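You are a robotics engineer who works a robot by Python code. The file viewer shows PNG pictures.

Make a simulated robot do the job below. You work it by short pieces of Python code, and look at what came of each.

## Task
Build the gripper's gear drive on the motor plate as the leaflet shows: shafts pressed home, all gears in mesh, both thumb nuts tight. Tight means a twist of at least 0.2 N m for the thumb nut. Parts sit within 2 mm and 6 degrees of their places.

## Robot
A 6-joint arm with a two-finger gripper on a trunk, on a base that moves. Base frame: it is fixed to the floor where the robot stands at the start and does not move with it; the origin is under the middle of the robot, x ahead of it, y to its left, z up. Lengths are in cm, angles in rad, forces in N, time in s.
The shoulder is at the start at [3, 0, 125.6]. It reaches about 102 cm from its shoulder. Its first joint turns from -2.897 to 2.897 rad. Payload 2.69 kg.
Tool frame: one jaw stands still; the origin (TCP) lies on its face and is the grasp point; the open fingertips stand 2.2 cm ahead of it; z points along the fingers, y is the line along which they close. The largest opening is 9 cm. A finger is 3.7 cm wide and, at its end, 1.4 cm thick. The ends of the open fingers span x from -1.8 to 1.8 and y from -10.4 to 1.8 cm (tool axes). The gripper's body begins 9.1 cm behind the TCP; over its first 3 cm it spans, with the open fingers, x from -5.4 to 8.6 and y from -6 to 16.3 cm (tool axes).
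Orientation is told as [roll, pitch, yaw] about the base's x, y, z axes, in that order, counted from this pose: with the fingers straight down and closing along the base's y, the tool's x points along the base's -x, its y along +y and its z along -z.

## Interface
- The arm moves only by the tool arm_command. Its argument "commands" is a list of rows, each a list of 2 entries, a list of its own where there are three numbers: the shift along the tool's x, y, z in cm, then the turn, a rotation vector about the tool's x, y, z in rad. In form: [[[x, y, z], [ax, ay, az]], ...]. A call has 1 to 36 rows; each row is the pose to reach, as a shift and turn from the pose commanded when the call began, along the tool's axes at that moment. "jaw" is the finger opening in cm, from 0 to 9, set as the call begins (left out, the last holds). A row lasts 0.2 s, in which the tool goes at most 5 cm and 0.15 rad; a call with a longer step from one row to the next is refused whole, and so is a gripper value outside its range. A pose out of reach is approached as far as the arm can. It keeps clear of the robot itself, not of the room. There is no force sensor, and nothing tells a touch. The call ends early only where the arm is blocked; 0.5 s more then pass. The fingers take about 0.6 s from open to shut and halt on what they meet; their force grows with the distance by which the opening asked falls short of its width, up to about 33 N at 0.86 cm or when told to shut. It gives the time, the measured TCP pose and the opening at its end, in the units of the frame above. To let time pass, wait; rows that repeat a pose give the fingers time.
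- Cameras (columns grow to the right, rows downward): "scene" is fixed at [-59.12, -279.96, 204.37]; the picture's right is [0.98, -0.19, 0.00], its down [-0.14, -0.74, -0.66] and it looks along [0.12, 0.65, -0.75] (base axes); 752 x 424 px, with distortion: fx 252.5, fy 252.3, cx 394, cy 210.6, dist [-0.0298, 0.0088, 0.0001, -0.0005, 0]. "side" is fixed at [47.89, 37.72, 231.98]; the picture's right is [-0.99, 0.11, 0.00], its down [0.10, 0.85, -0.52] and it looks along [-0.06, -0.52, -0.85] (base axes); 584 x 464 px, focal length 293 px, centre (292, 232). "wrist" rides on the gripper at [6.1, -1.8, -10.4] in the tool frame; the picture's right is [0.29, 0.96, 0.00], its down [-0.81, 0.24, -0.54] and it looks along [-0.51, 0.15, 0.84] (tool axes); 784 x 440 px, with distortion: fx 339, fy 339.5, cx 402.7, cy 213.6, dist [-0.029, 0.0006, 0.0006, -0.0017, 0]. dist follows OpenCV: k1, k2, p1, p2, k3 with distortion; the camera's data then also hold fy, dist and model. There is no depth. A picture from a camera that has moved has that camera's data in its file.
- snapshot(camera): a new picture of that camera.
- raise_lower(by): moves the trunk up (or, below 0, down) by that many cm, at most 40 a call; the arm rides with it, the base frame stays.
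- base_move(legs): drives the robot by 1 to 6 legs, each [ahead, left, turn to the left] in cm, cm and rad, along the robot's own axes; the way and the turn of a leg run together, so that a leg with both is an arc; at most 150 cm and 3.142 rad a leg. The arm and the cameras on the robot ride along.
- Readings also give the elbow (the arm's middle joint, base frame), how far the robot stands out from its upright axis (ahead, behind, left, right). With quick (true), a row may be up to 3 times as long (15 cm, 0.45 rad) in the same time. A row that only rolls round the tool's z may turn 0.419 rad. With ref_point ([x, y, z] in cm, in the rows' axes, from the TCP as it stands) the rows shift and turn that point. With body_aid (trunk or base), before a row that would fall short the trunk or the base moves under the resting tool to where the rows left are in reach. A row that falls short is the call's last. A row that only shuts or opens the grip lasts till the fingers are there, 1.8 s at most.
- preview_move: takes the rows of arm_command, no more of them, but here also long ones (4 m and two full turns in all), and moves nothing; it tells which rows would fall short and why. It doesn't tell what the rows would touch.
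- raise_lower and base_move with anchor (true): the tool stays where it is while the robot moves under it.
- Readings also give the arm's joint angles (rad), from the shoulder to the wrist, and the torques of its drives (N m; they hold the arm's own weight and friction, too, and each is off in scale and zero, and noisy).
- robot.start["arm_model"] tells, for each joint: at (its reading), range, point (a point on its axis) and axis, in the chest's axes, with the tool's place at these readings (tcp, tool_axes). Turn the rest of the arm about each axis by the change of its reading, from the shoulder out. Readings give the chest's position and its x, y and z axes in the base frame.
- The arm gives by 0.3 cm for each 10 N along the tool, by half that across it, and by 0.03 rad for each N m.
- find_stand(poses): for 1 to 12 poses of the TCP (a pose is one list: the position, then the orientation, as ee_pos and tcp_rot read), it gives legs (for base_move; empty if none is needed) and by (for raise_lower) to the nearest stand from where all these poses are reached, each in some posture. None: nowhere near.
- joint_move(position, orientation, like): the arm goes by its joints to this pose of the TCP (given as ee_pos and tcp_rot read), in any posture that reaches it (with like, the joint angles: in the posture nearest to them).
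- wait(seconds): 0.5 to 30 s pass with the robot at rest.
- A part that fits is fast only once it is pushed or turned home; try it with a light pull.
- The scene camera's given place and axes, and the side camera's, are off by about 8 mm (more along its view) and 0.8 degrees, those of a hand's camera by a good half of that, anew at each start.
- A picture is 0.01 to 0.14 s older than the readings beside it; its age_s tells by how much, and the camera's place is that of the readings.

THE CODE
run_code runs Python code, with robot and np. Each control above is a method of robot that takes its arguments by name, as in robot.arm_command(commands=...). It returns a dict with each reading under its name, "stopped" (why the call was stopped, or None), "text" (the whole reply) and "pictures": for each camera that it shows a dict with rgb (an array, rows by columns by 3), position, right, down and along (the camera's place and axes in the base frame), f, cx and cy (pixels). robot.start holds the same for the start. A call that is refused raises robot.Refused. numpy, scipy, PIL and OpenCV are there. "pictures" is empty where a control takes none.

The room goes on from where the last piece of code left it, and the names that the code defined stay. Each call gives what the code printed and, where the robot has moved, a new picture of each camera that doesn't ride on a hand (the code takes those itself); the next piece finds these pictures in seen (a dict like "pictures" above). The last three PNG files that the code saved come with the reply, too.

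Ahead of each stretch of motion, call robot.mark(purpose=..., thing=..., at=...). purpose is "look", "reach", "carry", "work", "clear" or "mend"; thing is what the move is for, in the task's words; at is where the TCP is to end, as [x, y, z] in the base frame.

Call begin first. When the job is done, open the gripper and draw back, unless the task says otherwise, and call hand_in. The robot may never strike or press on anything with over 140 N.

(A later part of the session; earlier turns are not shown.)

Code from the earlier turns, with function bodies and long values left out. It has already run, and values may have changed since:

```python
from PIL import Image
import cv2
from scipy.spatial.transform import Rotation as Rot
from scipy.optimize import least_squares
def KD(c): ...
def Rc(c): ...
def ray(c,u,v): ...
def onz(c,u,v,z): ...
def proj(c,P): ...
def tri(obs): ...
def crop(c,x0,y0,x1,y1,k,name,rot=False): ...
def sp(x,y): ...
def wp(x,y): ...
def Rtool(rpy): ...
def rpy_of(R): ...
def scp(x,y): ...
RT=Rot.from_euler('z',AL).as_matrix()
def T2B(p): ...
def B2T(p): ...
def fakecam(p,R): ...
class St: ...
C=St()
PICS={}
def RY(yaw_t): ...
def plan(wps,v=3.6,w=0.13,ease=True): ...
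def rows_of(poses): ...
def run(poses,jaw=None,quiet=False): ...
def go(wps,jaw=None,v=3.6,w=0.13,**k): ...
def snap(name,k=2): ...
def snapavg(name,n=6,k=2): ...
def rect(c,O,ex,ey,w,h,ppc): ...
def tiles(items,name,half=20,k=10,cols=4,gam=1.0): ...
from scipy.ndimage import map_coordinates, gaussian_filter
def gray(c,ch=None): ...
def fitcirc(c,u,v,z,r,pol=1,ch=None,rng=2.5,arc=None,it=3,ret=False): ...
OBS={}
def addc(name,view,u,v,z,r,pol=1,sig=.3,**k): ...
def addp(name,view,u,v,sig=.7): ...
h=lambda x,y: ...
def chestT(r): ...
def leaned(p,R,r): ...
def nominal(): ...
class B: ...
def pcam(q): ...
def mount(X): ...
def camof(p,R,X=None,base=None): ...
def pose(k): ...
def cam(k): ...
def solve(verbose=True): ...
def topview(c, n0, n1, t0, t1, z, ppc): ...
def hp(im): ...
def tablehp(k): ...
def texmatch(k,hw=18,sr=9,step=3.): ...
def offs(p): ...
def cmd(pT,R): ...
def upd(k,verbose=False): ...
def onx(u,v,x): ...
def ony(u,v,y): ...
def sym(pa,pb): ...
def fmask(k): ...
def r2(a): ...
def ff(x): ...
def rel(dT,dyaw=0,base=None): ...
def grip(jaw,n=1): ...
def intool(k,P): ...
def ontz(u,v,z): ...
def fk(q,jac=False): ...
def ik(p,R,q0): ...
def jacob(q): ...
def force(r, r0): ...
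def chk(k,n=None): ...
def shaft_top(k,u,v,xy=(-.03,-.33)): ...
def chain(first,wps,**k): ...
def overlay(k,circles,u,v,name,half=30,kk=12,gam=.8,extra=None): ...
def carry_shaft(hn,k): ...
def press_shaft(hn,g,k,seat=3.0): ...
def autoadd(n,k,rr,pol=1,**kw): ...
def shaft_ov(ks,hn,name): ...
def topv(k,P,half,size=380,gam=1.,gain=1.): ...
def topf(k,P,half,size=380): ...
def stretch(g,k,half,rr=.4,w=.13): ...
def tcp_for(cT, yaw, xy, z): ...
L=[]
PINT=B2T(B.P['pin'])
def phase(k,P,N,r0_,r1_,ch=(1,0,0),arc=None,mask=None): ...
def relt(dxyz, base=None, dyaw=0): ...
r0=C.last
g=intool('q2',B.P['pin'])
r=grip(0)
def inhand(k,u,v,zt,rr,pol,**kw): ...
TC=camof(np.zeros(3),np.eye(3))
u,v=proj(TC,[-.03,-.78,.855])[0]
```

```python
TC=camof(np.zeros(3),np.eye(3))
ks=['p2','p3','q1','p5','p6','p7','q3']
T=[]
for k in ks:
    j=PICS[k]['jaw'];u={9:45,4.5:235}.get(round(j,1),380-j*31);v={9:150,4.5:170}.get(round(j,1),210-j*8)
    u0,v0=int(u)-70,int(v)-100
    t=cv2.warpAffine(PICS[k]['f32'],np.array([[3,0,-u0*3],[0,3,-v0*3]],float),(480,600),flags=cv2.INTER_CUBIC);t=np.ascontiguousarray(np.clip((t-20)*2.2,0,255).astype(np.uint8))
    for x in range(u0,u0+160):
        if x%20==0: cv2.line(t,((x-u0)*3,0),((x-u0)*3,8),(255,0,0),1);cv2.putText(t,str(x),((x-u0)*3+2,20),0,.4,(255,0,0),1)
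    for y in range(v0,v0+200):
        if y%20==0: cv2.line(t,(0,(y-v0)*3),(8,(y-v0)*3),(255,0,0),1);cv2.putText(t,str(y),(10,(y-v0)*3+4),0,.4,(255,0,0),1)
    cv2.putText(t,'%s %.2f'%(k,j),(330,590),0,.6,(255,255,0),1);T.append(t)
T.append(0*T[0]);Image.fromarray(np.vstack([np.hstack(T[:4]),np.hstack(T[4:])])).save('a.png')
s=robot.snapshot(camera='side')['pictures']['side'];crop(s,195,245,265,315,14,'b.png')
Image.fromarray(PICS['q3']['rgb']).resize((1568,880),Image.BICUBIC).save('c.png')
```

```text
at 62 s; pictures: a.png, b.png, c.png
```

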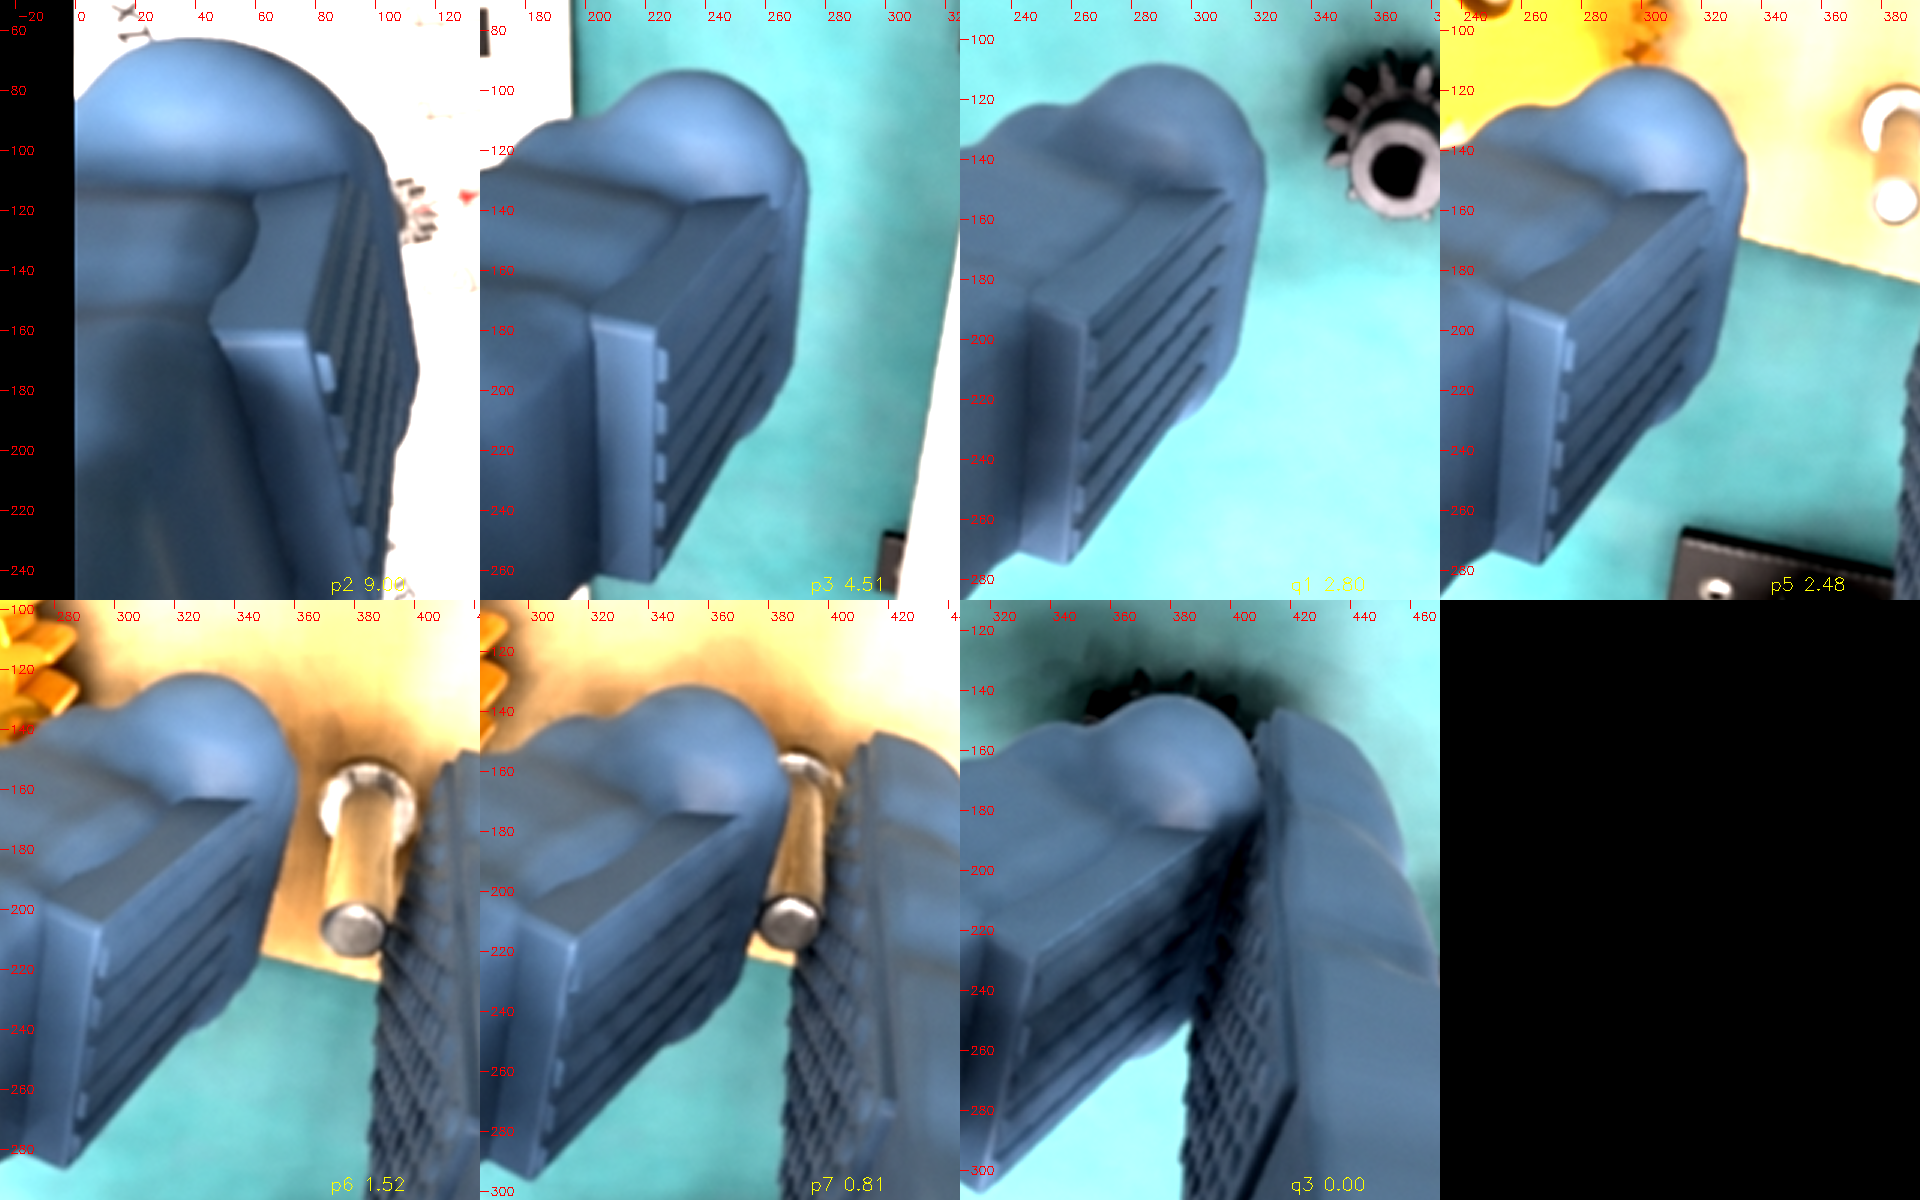

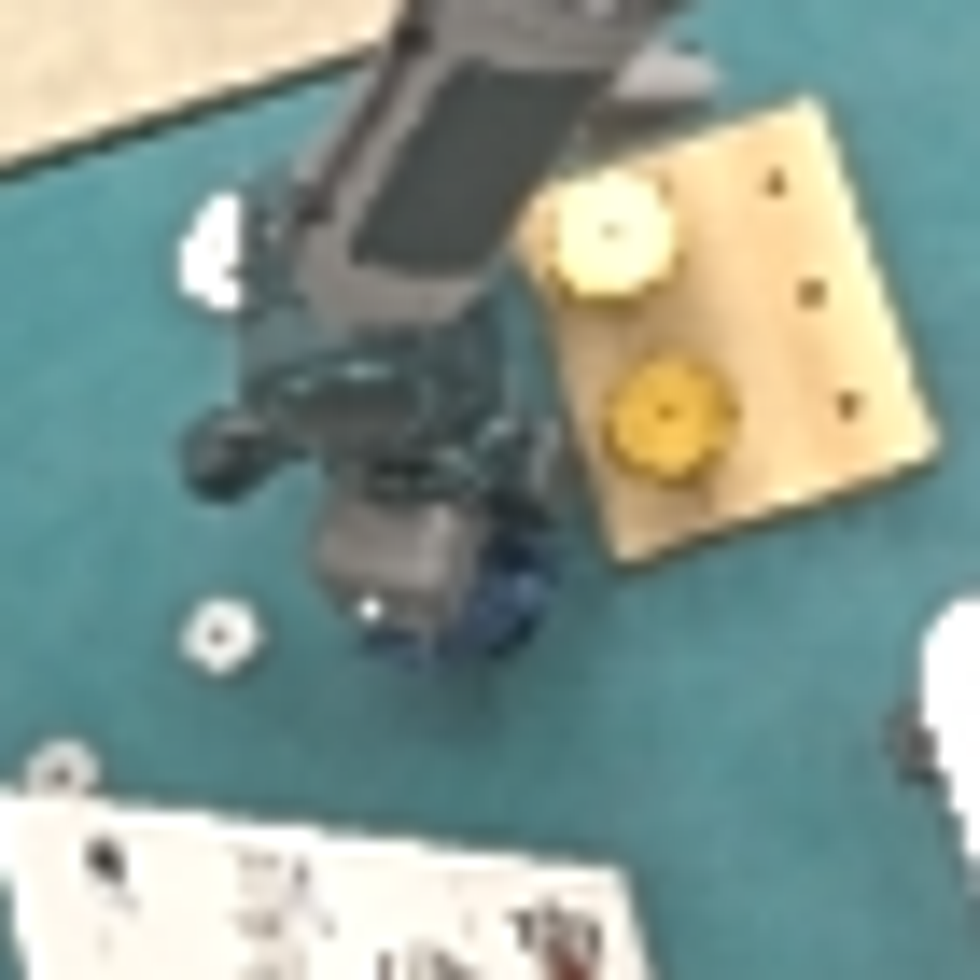

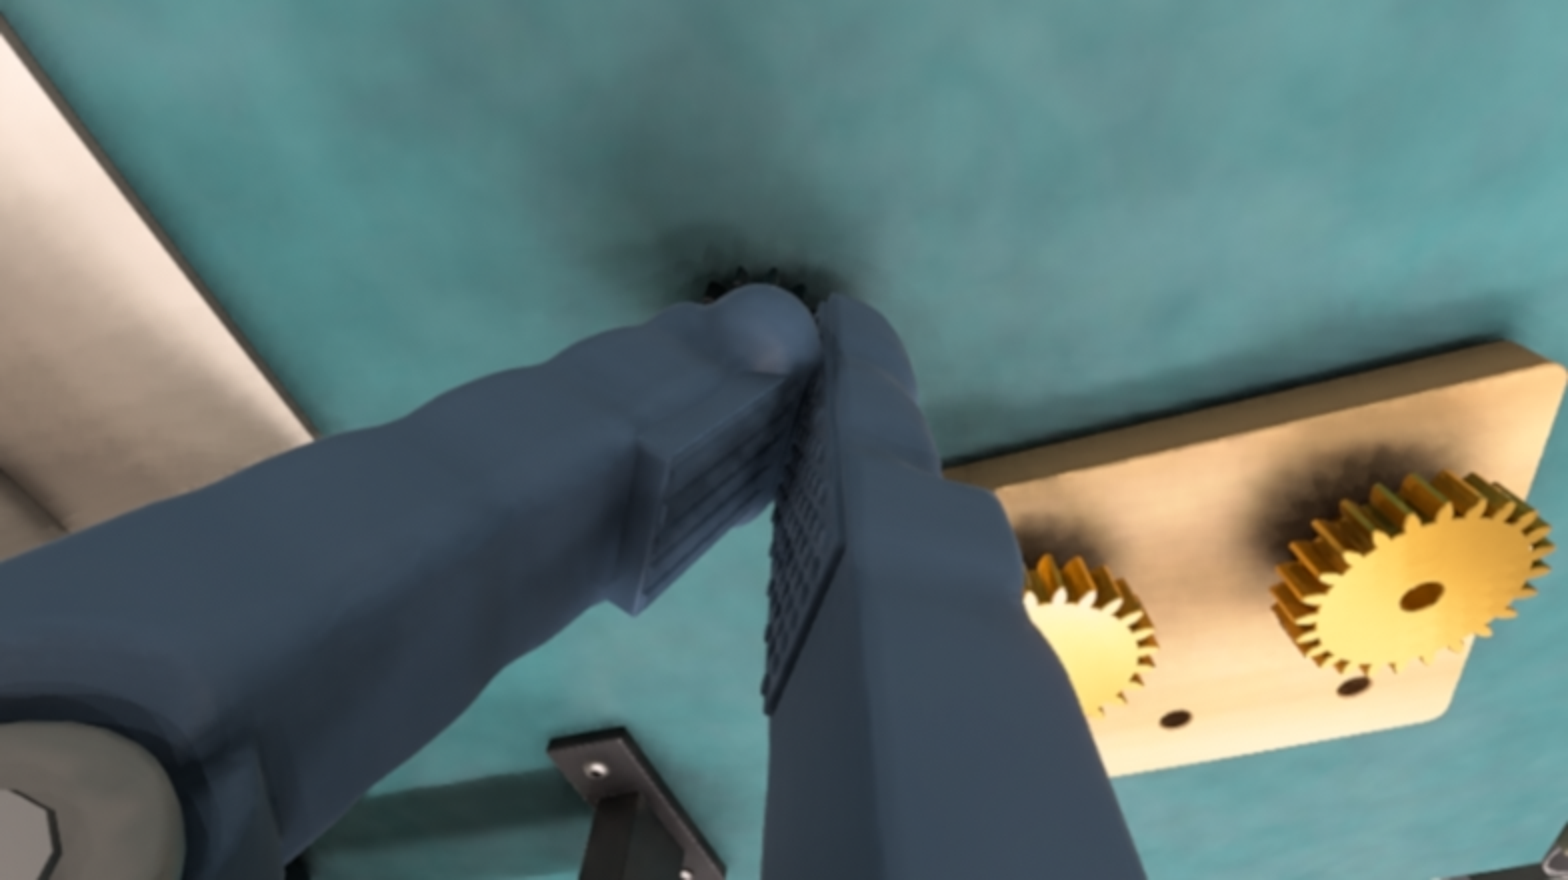

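```python
info={'p2':(9,(77.75,160.75),(98.3,257.3),(92,107),(42,112,52),(-125,-40)),'p3':(4.51,(222.75,179.75),(221.8,263.3),(261,135),(235,130,37),(-125,-30)),'p5':(2.48,(273.25,196.25),(266.3,277.8),(322,154.5),(300,146,33),(-125,-25)),'p6':(1.52,(295,206),(284.5,286.3),(346,164),(328,154,33),(-125,-20)),'p7':(.81,(316,217),(301.5,296),(369,174.5),(354,164,32),(-125,-25)),'q3':(0,(334,232),(317.3,307),(393,186.5),(378,173,32),(-125,-35))}
SIL={}
for k,(j,a,b_,c_,(u,v,rr),(a0,a1)) in info.items():
    im=PICS[k]['f32'];g=np.log(im[...,2]+5)-np.log(im[...,0]+im[...,1]+10) if k in('p2','p5','p6','p7') else np.log(im[...,2]+5)-np.log(im[...,1]+5)
    pts=[]
    for an in np.radians(np.arange(a0,a1,5)):
        s=np.arange(rr-9,rr+9,.1);X=u+s*np.cos(an);Y=v+s*np.sin(an);pr=np.stack([map_coordinates(im[...,i],[Y,X],order=1) for i in range(3)],1);d=np.linalg.norm(pr[8:]-pr[:-8],axis=1);i=d.argmax()+4;pts.append((X[i],Y[i]))
    SIL[k]=np.array(pts)
KS=list(info)
def fin(P,a,Hh): q=(np.array(P[1:])-Hh)@r2(a).T+Hh;return np.array([P[0],q[0],q[1]])
def ff(x):
    Hh=x[:2];w_,py,pz,qy,qz,sx,sy,sz,sr=x[2:11];an=np.r_[x[11],0,x[12:]];R_=[]
    for k,a in zip(KS,an):
        j,pa,pb,pc,_,_=info[k]
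        R_+=list((proj(TC,[fin([w_,py,pz],a,Hh),fin([-w_,py,pz],a,Hh),fin([w_,qy,qz],a,Hh)])-[pa,pb,pc]).ravel()/1.)
        cc=fin([sx,sy,sz],a,Hh)-TC['position']
        for u,v in SIL[k]: d=ray(TC,u,v);R_.append((np.linalg.norm(np.cross(d,cc))-sr)*30/.7)
        if j<5: R_.append((fin([sx,sy,sz],a,Hh)[1]+sr+j-.07)/.08)
    return np.array(R_)
s=least_squares(ff,[-4.8,-8.95,1.35,-4.62,-3.18,-4.75,-.2,.8,-5.6,.5,1.1,-.5,.23,.33,.42,.5],loss='soft_l1');print(s.x,np.sqrt((s.fun**2).mean()),np.sqrt(np.diag(np.linalg.inv(s.jac.T@s.jac))))
x=s.x
for k,a in zip(KS,np.r_[x[11],0,x[12:]]): cc=fin(x[7:10],a,x[:2]);print(info[k][0],cc,'inner y',cc[1]+x[10],'lowest z',cc[2]+x[10])
```

```text
[-4.807 -9.041  1.334 -4.604 -3.28  -4.755 -0.279  1.228 -5.664  0.324  0.955 -0.497  0.221  0.318  0.418  0.514] 0.90202978814354 [0.041 0.076 0.011 0.011 0.015 0.02  0.041 0.074 0.061 0.156 0.022 0.005 0.003 0.004 0.005 0.005]
9 [  1.228 -10.027  -1.219] inner y -9.072705672151429 lowest z -0.26429527559404586
4.51 [ 1.228 -5.664  0.324] inner y -4.70946092101061 lowest z 1.27879236132077
2.48 [ 1.228 -3.588  0.284] inner y -2.633075151517879 lowest z 1.2386239924803686
1.52 [ 1.228 -2.692  0.122] inner y -1.7372506828157328 lowest z 1.0770854173296183
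0.81 [ 1.228 -1.785 -0.136] inner y -0.8302377762327654 lowest z 0.8192317219208062
0 [ 1.228 -0.951 -0.463] inner y 0.003438958344735288 lowest z 0.49127754496130305
at 62 s; pictures: none, as the robot has not moved
```

```python
CAP=dict(H=x[:2].copy(),c=x[7:10].copy(),r=x[10]);
p,R=pose('q2');PIN=p+R@np.array([-.047,-.841,.855]);print(B2T(PIN))
OBS['pin_old']=OBS.pop('pin');B.P['pin_old']=B.P.pop('pin')
def RG(yaw,phi): return RY(yaw)@Rot.from_euler('x',-phi).as_matrix()
def hy(yaw): return RY(yaw)[:,1]       # horizontal direction toward the fixed finger (base frame)
def gpose(ctr,rad,yaw,phi,zA,gap=0.,up=0.,xo=0.):
    # true TCP pose that lays the fixed face on the top edge of a round part (centre of its top: ctr)
    R=RG(yaw,phi);A=np.array(ctr)+hy(yaw)*(rad+gap)+[0,0,up];return A-R@np.array([xo,.07,zA]),R
def corr(k):
    # correction from true to commanded pose as seen in picture k
    p,R=pose(k);c=PICS[k];return c['cp']-p,c['cR']@R.T
def viac(pR,k):
    dp,dR=corr(k);return pR[0]+dp,dR@pR[1]
YP=np.radians(90+57);PH=np.radians(15)
robot.mark(purpose="mend",thing="pinion",at=gpose(PIN,.8,YP,PH,.55)[0].tolist())
r=run([relt([0,.1,-.5]),relt([0,.2,-1.3])])
r=go([viac(gpose(PIN,.8,YP,PH*.6,.55,.35,1.6),'q2'),viac(gpose(PIN,.8,YP,PH,.55,.3,.9),'q2')],jaw=2.6,v=1,w=.1)
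c=snapavg('q4');upd('q4')
print(B2T(pose('q4')[0]-gpose(PIN,.8,YP,PH,.55,.3,.9)[0]))
a=fitcirc(cam('q4'),*proj(cam('q4'),PIN)[0],PIN[2],.45,1,arc=(100,300));print(a,B2T(onz(cam('q4'),*a[:2],PIN[2])))
Image.fromarray(np.hstack([topv('q4',PIN,1.0,500,.7,2),topv('q4',PIN-[0,0,1.3],1.9,500,.7,2)])).save('a.png')
```

```text
[ 67.491 -36.324  87.717]
t=63.2 T-pos [ 66.845 -37.024  89.91 ] meas-cmd [-0.221  0.289  0.094] rot [-0.001  0.002 -0.003] jaw 0.0 stopped None
   q [0.202, 0.972, 0.0, 1.682, 0.007, 0.485, -2.794] tau [0.68, -19.1, -1.71, -6.16, 0.02, 0.16, -0.13] chest z 125.59
t=64.5 T-pos [ 66.848 -37.014  89.1  ] meas-cmd [-0.248  0.137  0.024] rot [-0.004 -0.001  0.001] jaw 2.61 stopped None
   q [0.099, 1.04, 0.0, 1.576, -0.384, 0.674, -2.353] tau [0.81, -18.99, -1.65, -6.67, -0.1, 0.43, -0.11] chest z 125.59
q4 matches 16 [-0.123  0.355]
mount [-0.144  0.23   0.352] +- [0.028 0.027 0.174] rot [ 4.386 -2.201 -5.349] +- [0.471 0.447 0.743] off [-0.143 -0.22   0.083] table 85.268 prior rms [0.908 0.594 0.823 0.502 1.068 0.45 ]
px rms hand 0.19406900681527203 tex 0.11928658230439027 134 bad []
pose q4 [ 67.032 -37.112  89.096] tilt [-0.136  0.239  0.992]
[ 0.025 -0.041 -0.034]
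(np.float64(364.1449531506894), np.float64(181.76799663288153), np.float64(0.45777378829938625), np.float64(0.08360470184733966)) [ 67.665 -36.373  87.717]
at 64 s; pictures: scene, side, q4.png, a.png
```

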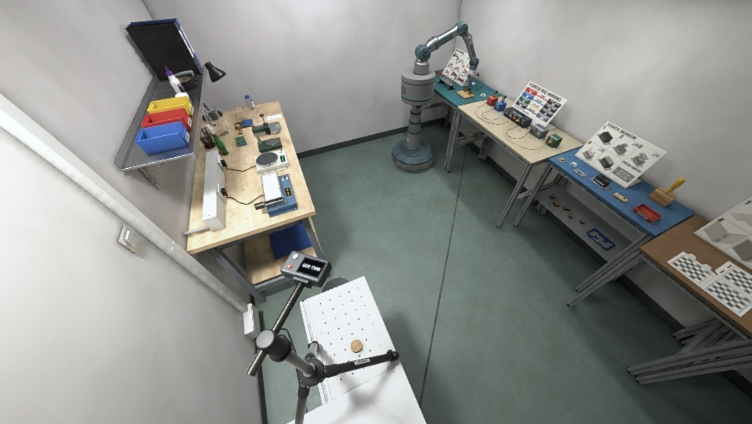

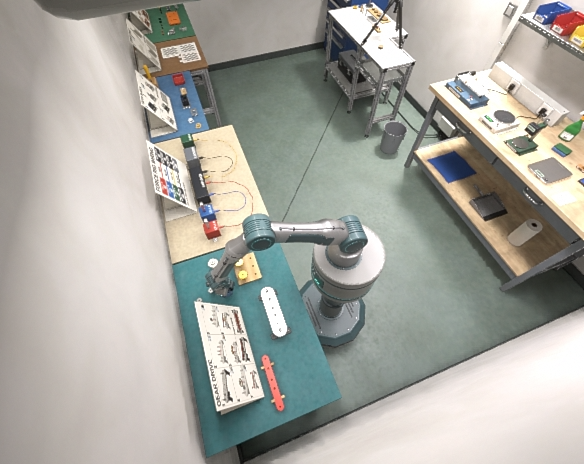

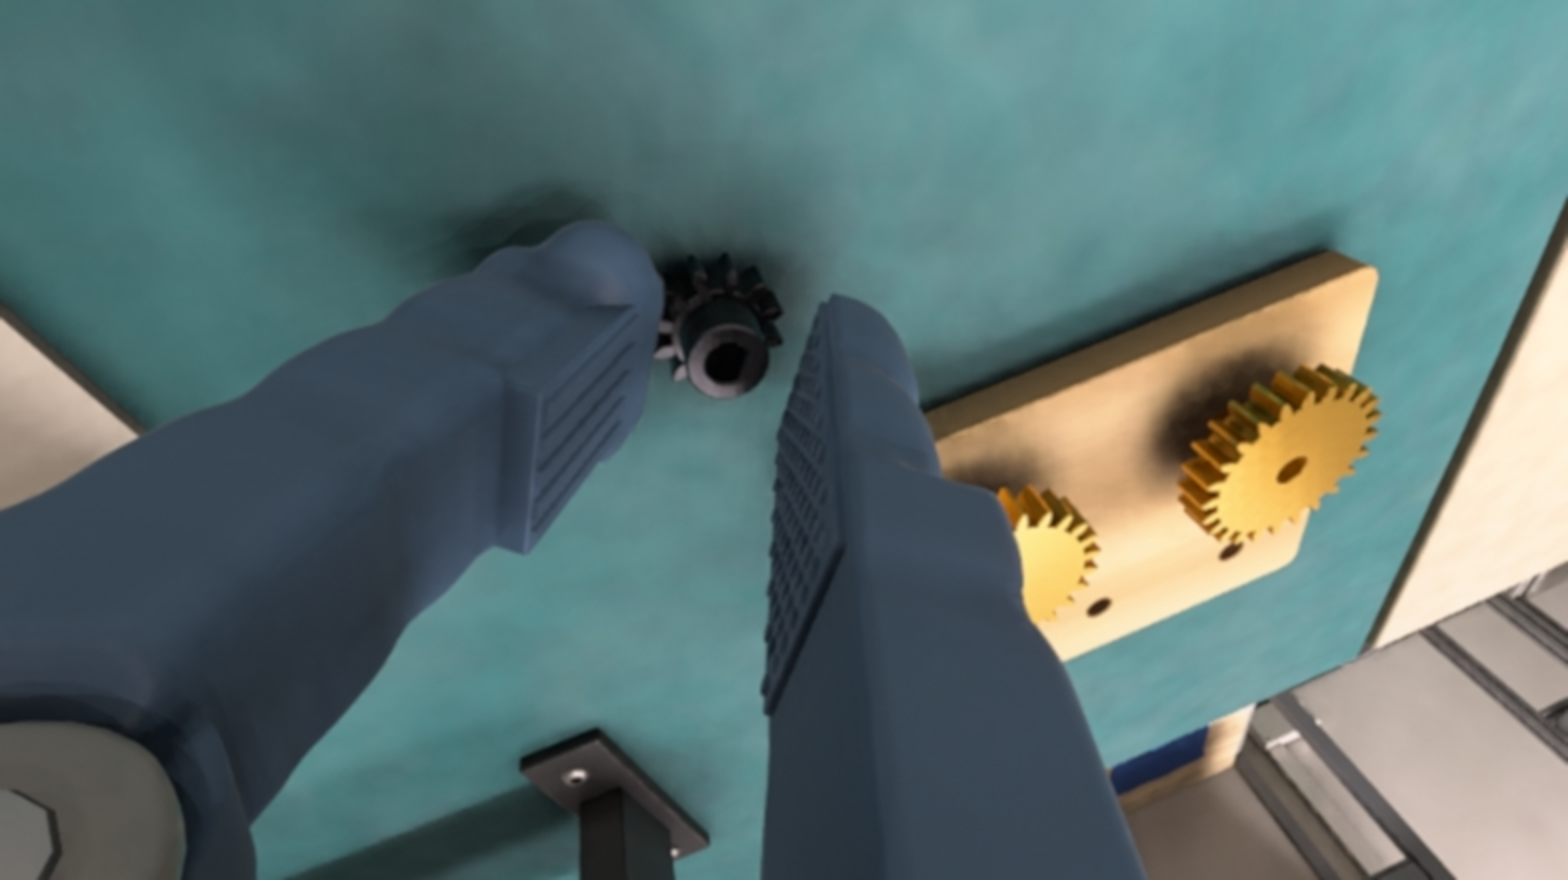

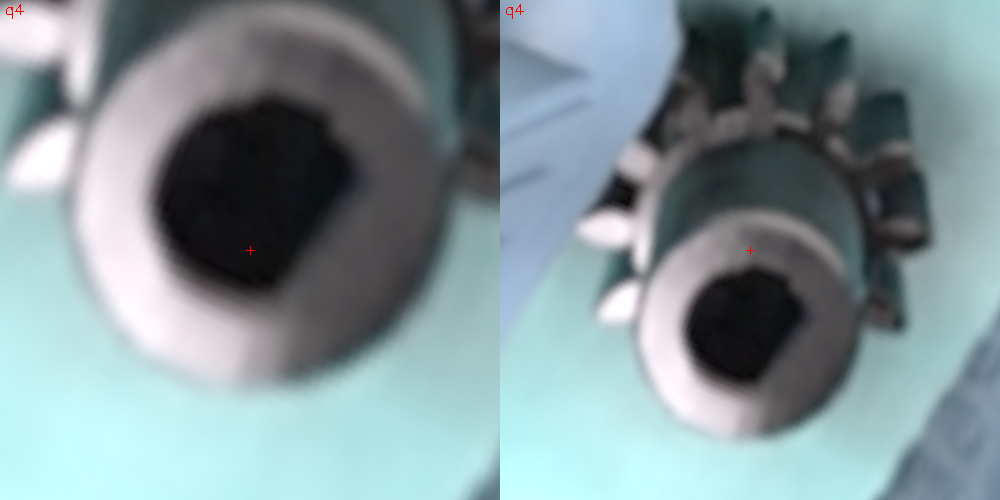

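```python
B.extra=lambda X,P:[(P['h1'][2]-P['h2'][2])/.005,(P['h3'][2]-P['h2'][2])/.005,np.cross(P['h1']-P['h2'],P['h3']-P['h2'])[2]/8/.005,(X[2]-.37)/.05]
addp('pin','q2',375.4,187.16,.3);addp('pin','q4',364.14,181.77,.3);B.P['pin']=PIN-[0,0,.36]
solve(False);print(B2T(B.P['pin']),B2T(B.P['pin_old']))
CAP['H'][1]+=.38;CAP['c'][2]+=.38
PIN=onz(cam('q4'),364.14,181.77,B.zt+2.1);print(B2T(PIN))
r0=C.last
r=go([viac(gpose(PIN,.79,YP,PH,1.0,.25,.35),'q4'),viac(gpose(PIN,.79,YP,PH,1.0,.08),'q4')],v=.6)
print(force(r,r0))
c=snapavg('q5',k=0);upd('q5')
print('err',B2T(pose('q5')[0]-gpose(PIN,.79,YP,PH,1.0,.08)[0]))
a=fitcirc(cam('q5'),*proj(cam('q5'),PIN)[0],PIN[2],.45,1,arc=(100,300));P5=onz(cam('q5'),*a[:2],PIN[2]);print(a,B2T(P5),'edge in tool',intool('q5',P5+hy(YP)*.79))
tiles([('q5',370,185)],'a.png',half=55,k=8,cols=1,gam=.6)
```

```text
mount [-0.143  0.229  0.369] +- [0.027 0.027 0.048] rot [ 4.395 -2.199 -5.342] +- [0.47  0.447 0.737] off [-0.143 -0.22   0.083] table 85.251 prior rms [0.909 0.594 0.823 0.502 1.068 0.446]
px rms hand 0.1923279773341478 tex 0.1193993619266962 134 bad []
[ 67.589 -36.371  87.568] [ 67.42  -36.438  87.347]
[ 67.452 -36.36   87.351]
t=65.4 T-pos [ 67.244 -36.659  88.28 ] meas-cmd [0.027 0.198 0.001] rot [-0.003  0.003  0.002] jaw 2.61 stopped None
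   q [0.098, 1.061, 0.0, 1.555, -0.37, 0.682, -2.363] tau [0.3, -19.68, -1.56, -6.47, -0.14, 0.31, -0.03] chest z 125.59
[-0.032 -0.778 -0.805]
q5 matches 14 [0.016 0.257]
mount [-0.15   0.235  0.38 ] +- [0.026 0.026 0.047] rot [ 4.311 -2.133 -5.154] +- [0.461 0.442 0.729] off [-0.147 -0.21   0.079] table 85.239 prior rms [0.912 0.592 0.83  0.499 1.063 0.486]
px rms hand 0.191351797178772 tex 0.12047166956665478 134 bad []
pose q5 [ 67.181 -36.783  88.313] tilt [-0.126  0.243  0.992]
err [0.025 0.033 0.014]
(np.float64(376.25577252487176), np.float64(192.429108605048), np.float64(0.4600729940521108), np.float64(0.1384690219556342)) [ 67.46  -36.318  87.351] edge in tool [-0.015 -0.011  0.994]
at 65 s; pictures: scene, side, a.png
```

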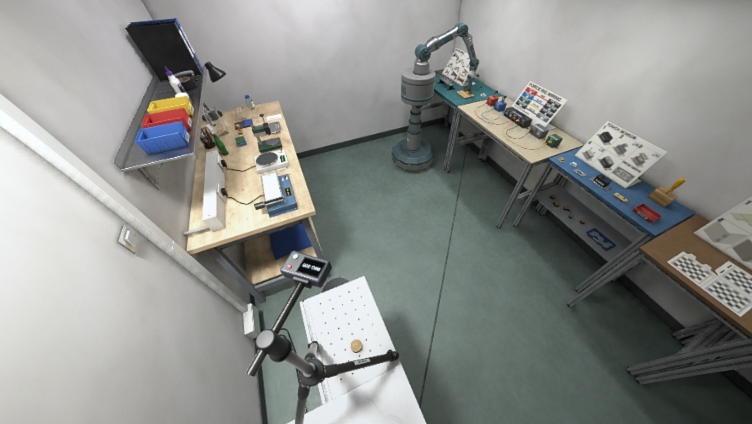

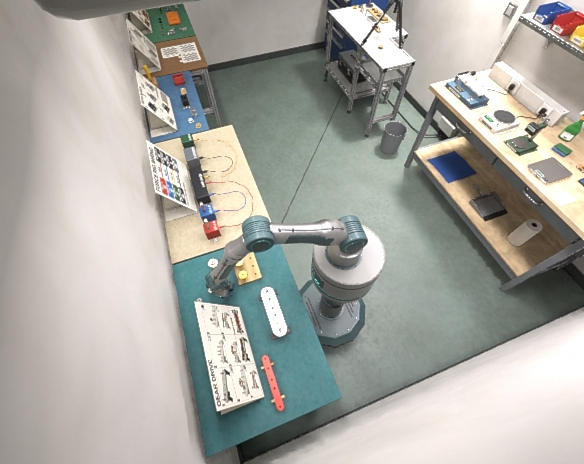

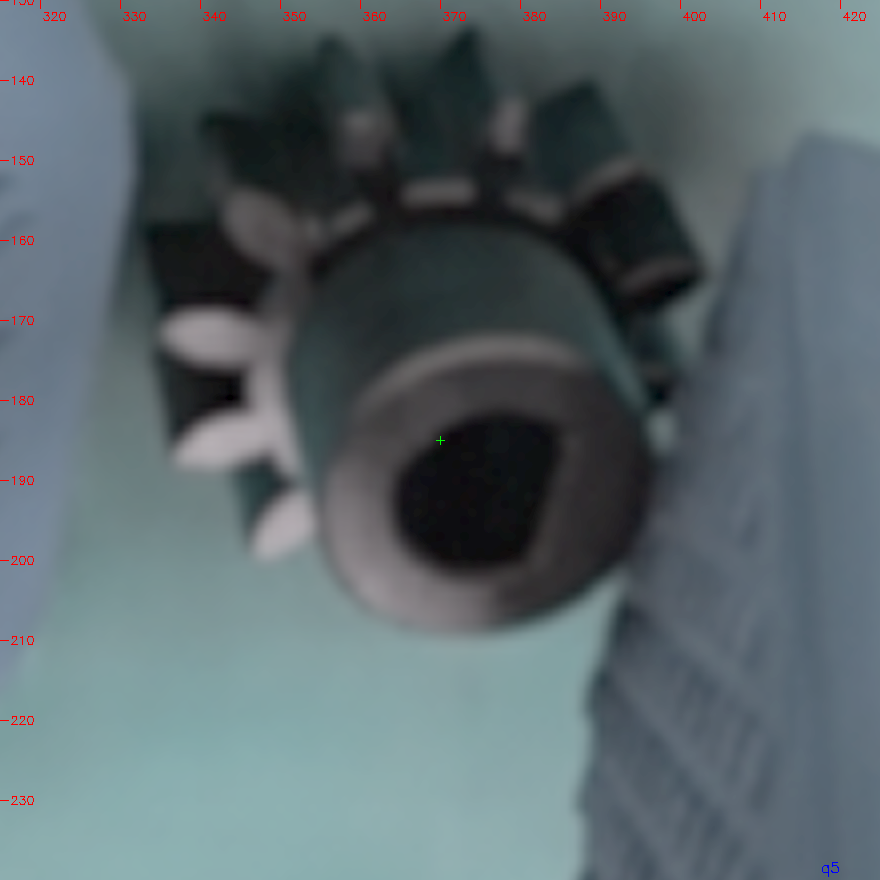

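```python
OBS.pop('pin');B.P.pop('pin')
r=grip(1.1)
c=chk('q6');print(force(r,r0))
def gear_pts(N,rt,rr,ph):
    a=np.radians(ph)+np.arange(N)*2*np.pi/N;return np.c_[np.cos(a),np.sin(a),0*a]*rt
def draw(c,groups,u,v,half=55,kk=8,gam=.6):
    u0,v0=int(u)-half,int(v)-half
    t=cv2.warpAffine(c['rgb'],np.array([[kk,0,-u0*kk],[0,kk,-v0*kk]],float),(2*half*kk,2*half*kk),flags=cv2.INTER_CUBIC);t=np.ascontiguousarray((255*(t/255.)**gam).astype(np.uint8))
    for P,col,sz in groups:
        for q in (proj(c,P)-[u0,v0])*kk: cv2.circle(t,(int(q[0]),int(q[1])),sz,col,-1)
    return t
def circ(rr,n=40): a=np.arange(n)*2*np.pi/n;return np.c_[np.cos(a),np.sin(a),0*a]*rr
def pin_model(P,Rp,ph):   # P top centre, Rp: pinion axes (z up)
    f=lambda Q,z:P+(Q+[0,0,z])@Rp.T
    return [(f(circ(.79),0),(255,0,0),1),(f(circ(.455),0),(255,0,0),1),(f(circ(.79),-1.3),(255,255,0),1),(f(gear_pts(12,1.4,0,ph),-1.3),(0,255,0),3),(f(gear_pts(12,1.4,0,ph),-2.1),(0,0,255),3)]
Image.fromarray(np.hstack([draw(cam(k),pin_model(P5,RT,-123),370,180) for k in ['q5','q6']])).save('a.png')
```

```text
t=66.2 T-pos [ 67.227 -36.644  88.25 ] meas-cmd [ 0.01   0.213 -0.029] rot [-0.006 -0.003  0.002] jaw 1.4 stopped None
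   q [0.096, 1.058, 0.0, 1.562, -0.379, 0.674, -2.353] tau [0.02, -19.2, -1.39, -6.42, -0.16, 0.45, -0.1] chest z 125.59
q6 matches 11 [-0.053  0.286]
mount [-0.157  0.237  0.39 ] +- [0.025 0.025 0.047] rot [ 4.271 -2.071 -4.982] +- [0.458 0.437 0.724] off [-0.144 -0.207  0.08 ] table 85.228 prior rms [0.917 0.592 0.831 0.501 1.044 0.485]
px rms hand 0.19284728761221154 tex 0.12145042712637633 134 bad []
pose q6 [ 67.187 -36.753  88.294] tilt [-0.132  0.239  0.991]
[ 0.298 -1.124 -0.585]
at 66 s; pictures: scene, side, a.png
```

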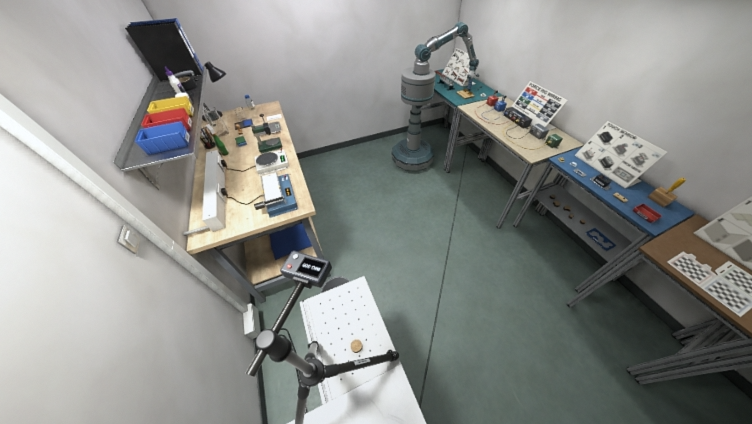

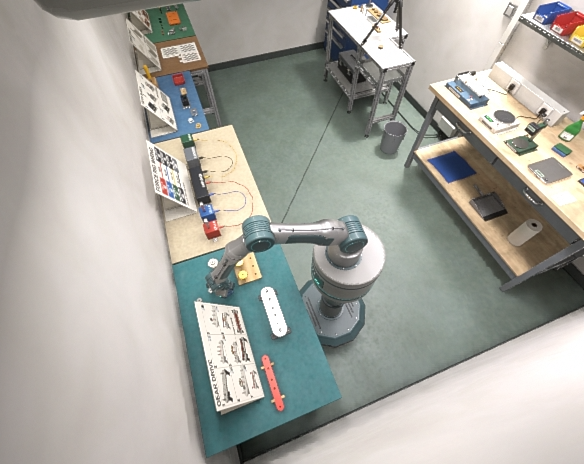

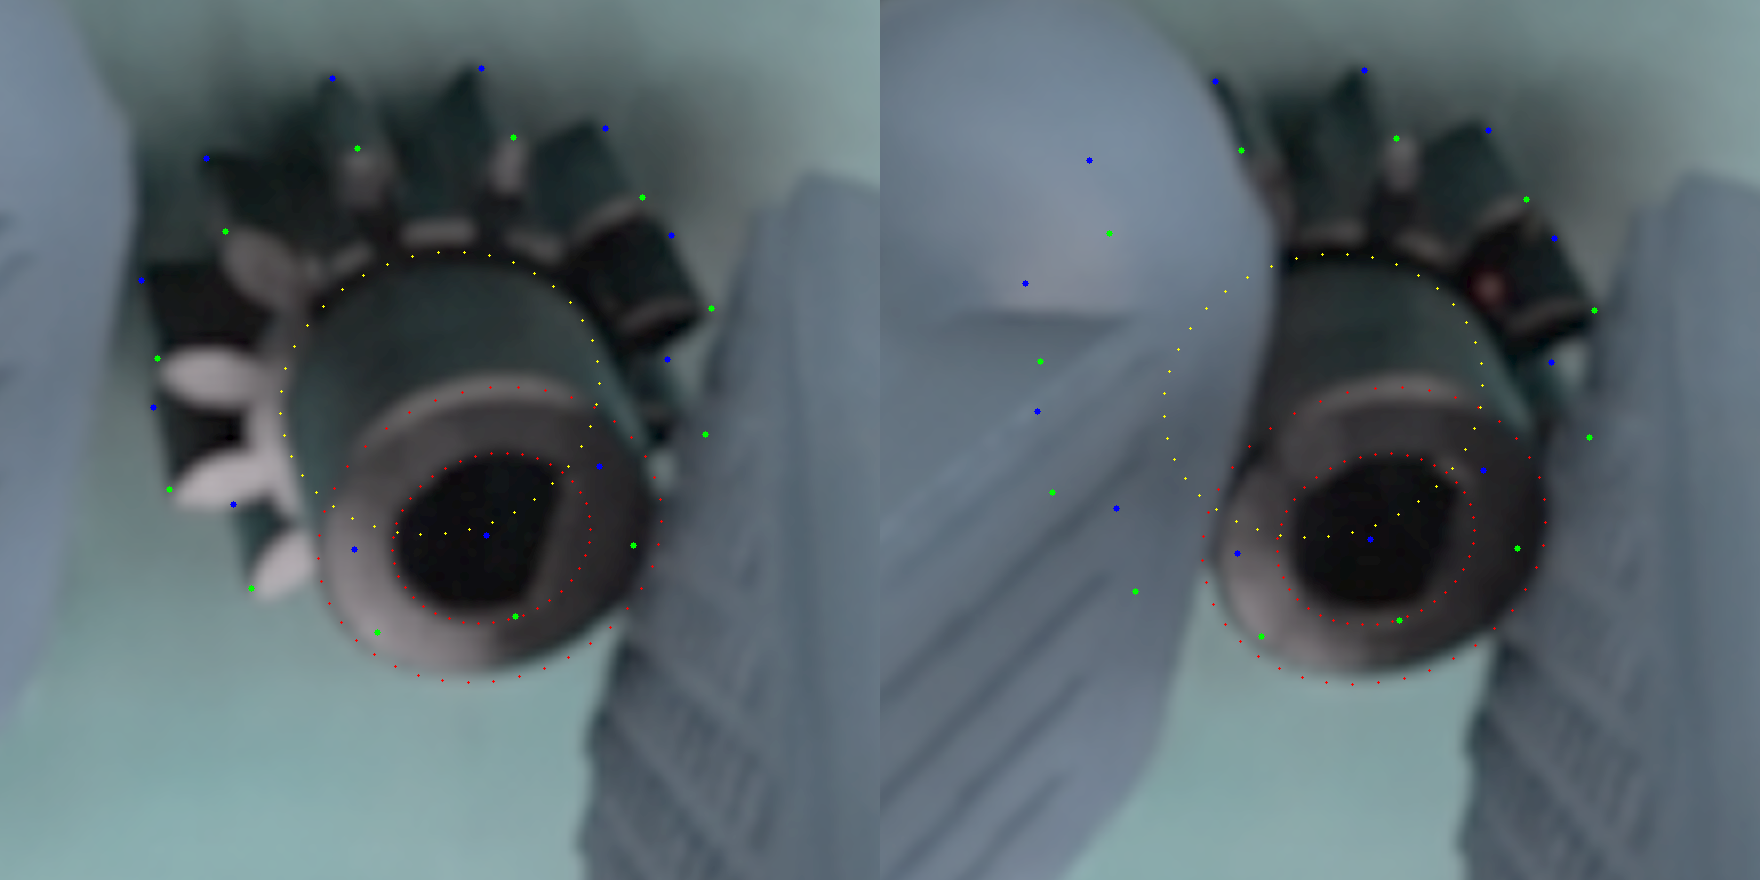

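```python
robot.mark(purpose="carry",thing="pinion",at=T2B([49.8,-9.6,94.7]).tolist())
r=run([rel([0,0,z]) for z in (.4,1.2,2.6,4.0)])
c=snapavg('q7',k=0);upd('q7')
def tcam(k): return camof(np.zeros(3),np.eye(3),base=PICS[k])
p,R=pose('q6');PH_P=R.T@(P5-p);PH_R=R.T@RT;print(PH_P)
Image.fromarray(np.hstack([draw(tcam(k),pin_model(PH_P,PH_R,-121),370,180) for k in ['q6','q7']])).save('a.png')
```

```text
t=67.5 T-pos [ 67.064 -36.676  92.22 ] meas-cmd [-0.152  0.18  -0.059] rot [-0.003  0.006  0.003] jaw 1.4 stopped None
   q [0.098, 0.979, 0.0, 1.592, -0.353, 0.723, -2.388] tau [-0.01, -19.0, -1.72, -6.54, -0.15, 0.43, -0.03] chest z 125.59
q7 matches 21 [-0.029  0.191]
mount [-0.16   0.233  0.392] +- [0.025 0.024 0.046] rot [ 4.122 -2.121 -5.033] +- [0.443 0.425 0.716] off [-0.152 -0.2    0.077] table 85.223 prior rms [0.925 0.603 0.835 0.497 1.046 0.521]
px rms hand 0.19321519913221719 tex 0.12065917384683189 137 bad []
pose q7 [ 67.111 -36.729  92.327] tilt [-0.126  0.242  0.993]
[-0.016 -0.739  0.777]
at 67 s; pictures: scene, side, a.png
```

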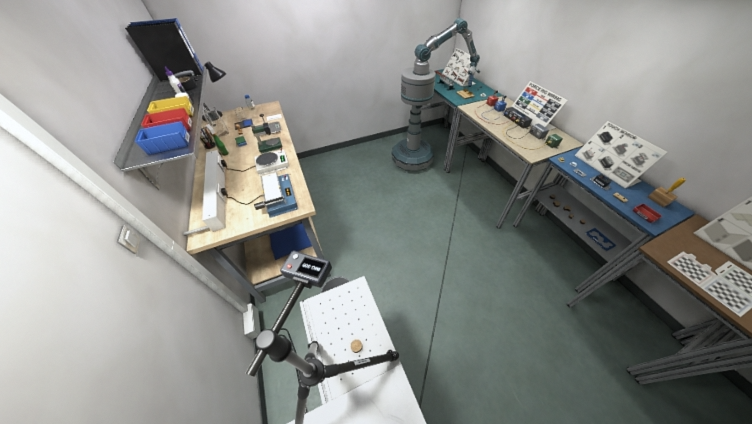

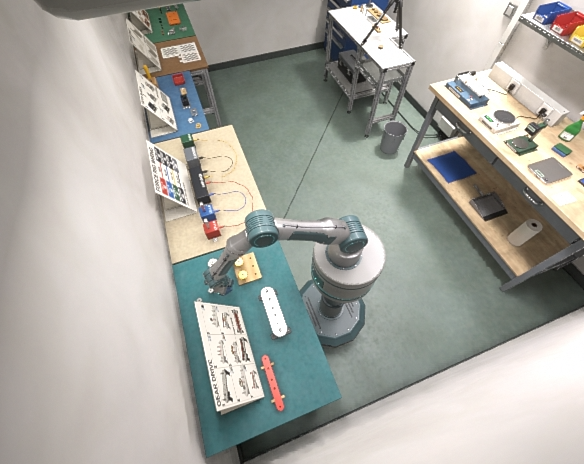

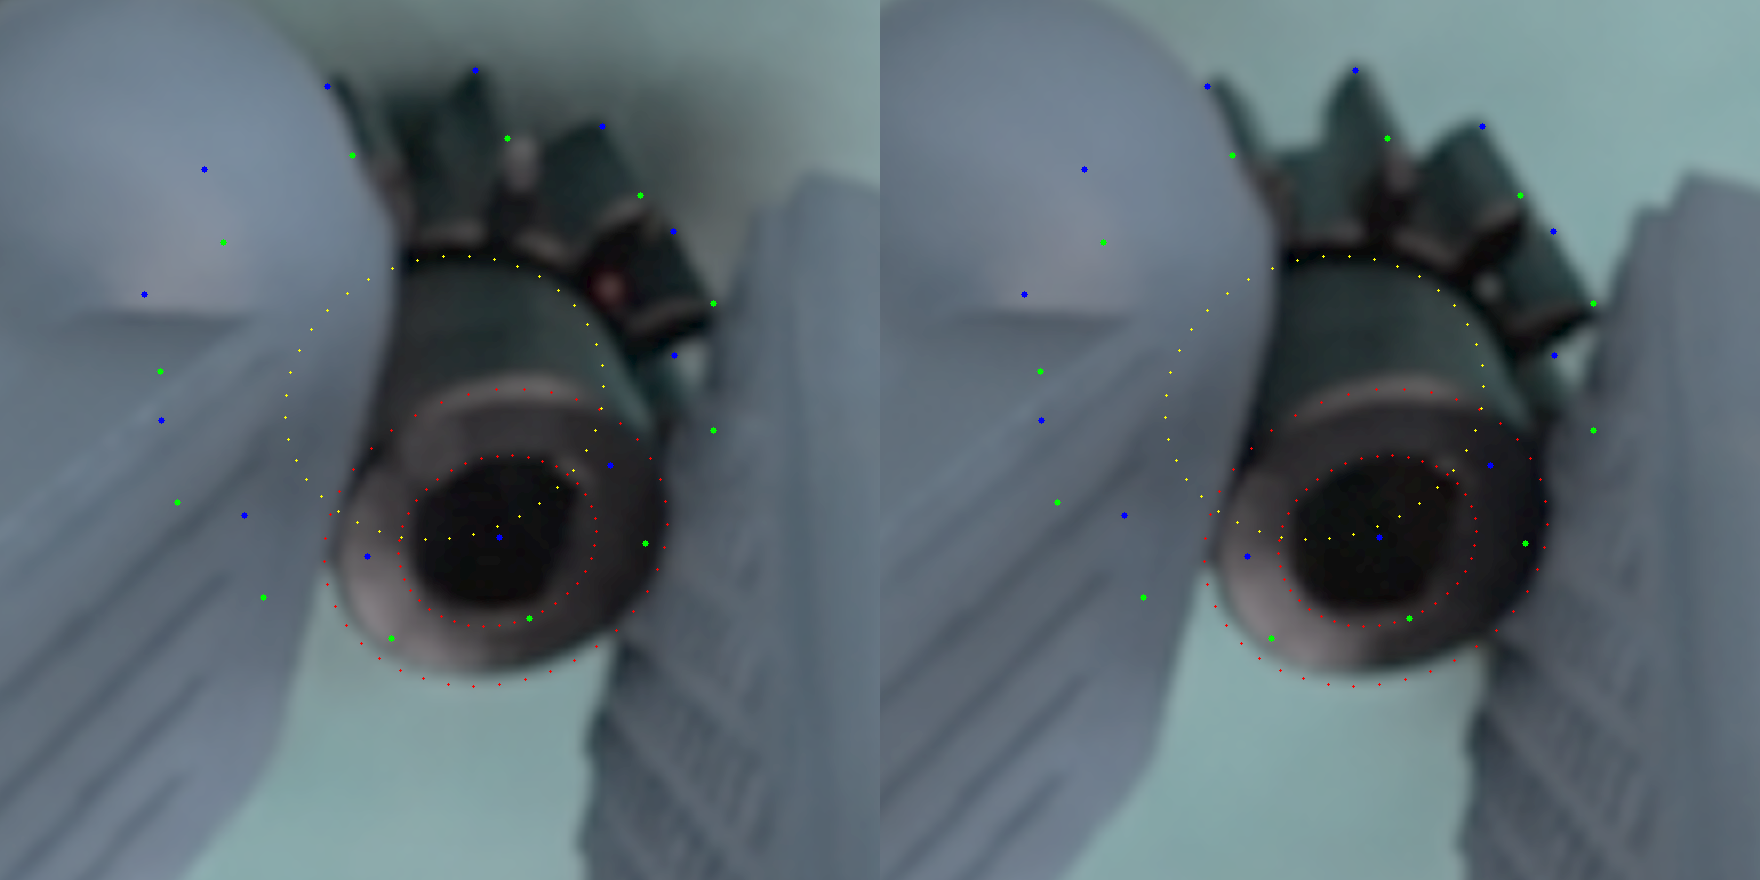

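```python
PH_P=PH_P+[.02,.02,0]
PB=PH_P+PH_R@[0,0,-2.1]
def place(Pt,Rpart_tool,target,dyaw):
    # true TCP pose that puts the tool point Pt at target, with the part upright and turned by dyaw from how it lay
    Rw=Rot.from_euler('z',dyaw).as_matrix()@RT;R=Rw@Rpart_tool.T;return np.array(target)-R@Pt,R
def cmdp(pR): return cmd(B2T(pR[0]),pR[1])
print(B2T(B.P['mt']),B2T(B.P['pL']),B2T(B.P['pR']),B2T(B.P['h1']))
DY=np.radians(-57.5)
wps=[cmdp(place(PB,PH_R,T2B([62,-33,94.5]),DY*.25)),cmdp(place(PB,PH_R,T2B([55,-21,97]),DY*.75)),cmdp(place(PB,PH_R,T2B([50.7,-8.2,96.6]),DY))]
ps=plan(wps,v=3.2);print(robot.preview_move(commands=rows_of(ps))['text'])
r=run(ps)
c=snapavg('q8');upd('q8')
Image.fromarray(np.hstack([draw(tcam('q8'),pin_model(PH_P,PH_R,-122.5),370,180,kk=7),topv('q8',B.P['mt'],1.1,770)])).save('a.png')
```

```text
[50.357 -9.521 93.474] [50.315 -5.781 95.507] [ 50.409 -26.371  95.801] [ 50.355 -13.451  91.155]
every row is in reach
t=71.1 T-pos [50.199 -8.136 99.64 ] meas-cmd [-0.011  0.119  0.107] rot [-0.002 -0.003 -0.002] jaw 1.4 stopped None
   q [-0.37, 0.674, 0.0, 2.019, 0.15, 0.693, -1.326] tau [0.62, -14.35, -1.52, -5.52, 0.02, 0.52, -0.12] chest z 125.64
q8 matches 29 [-0.004  0.051]
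mount [-0.156  0.238  0.413] +- [0.024 0.024 0.045] rot [ 4.092 -2.134 -5.348] +- [0.439 0.413 0.684] off [-0.158 -0.204  0.078] table 85.204 prior rms [0.927 0.616 0.815 0.51  1.045 0.534]
px rms hand 0.19066008242640792 tex 0.12161172916684393 141 bad []
pose q8 [50.14  -8.038 99.627] tilt [ 0.003  0.262 -0.008]
at 71 s; pictures: scene, side, q8.png, a.png
```

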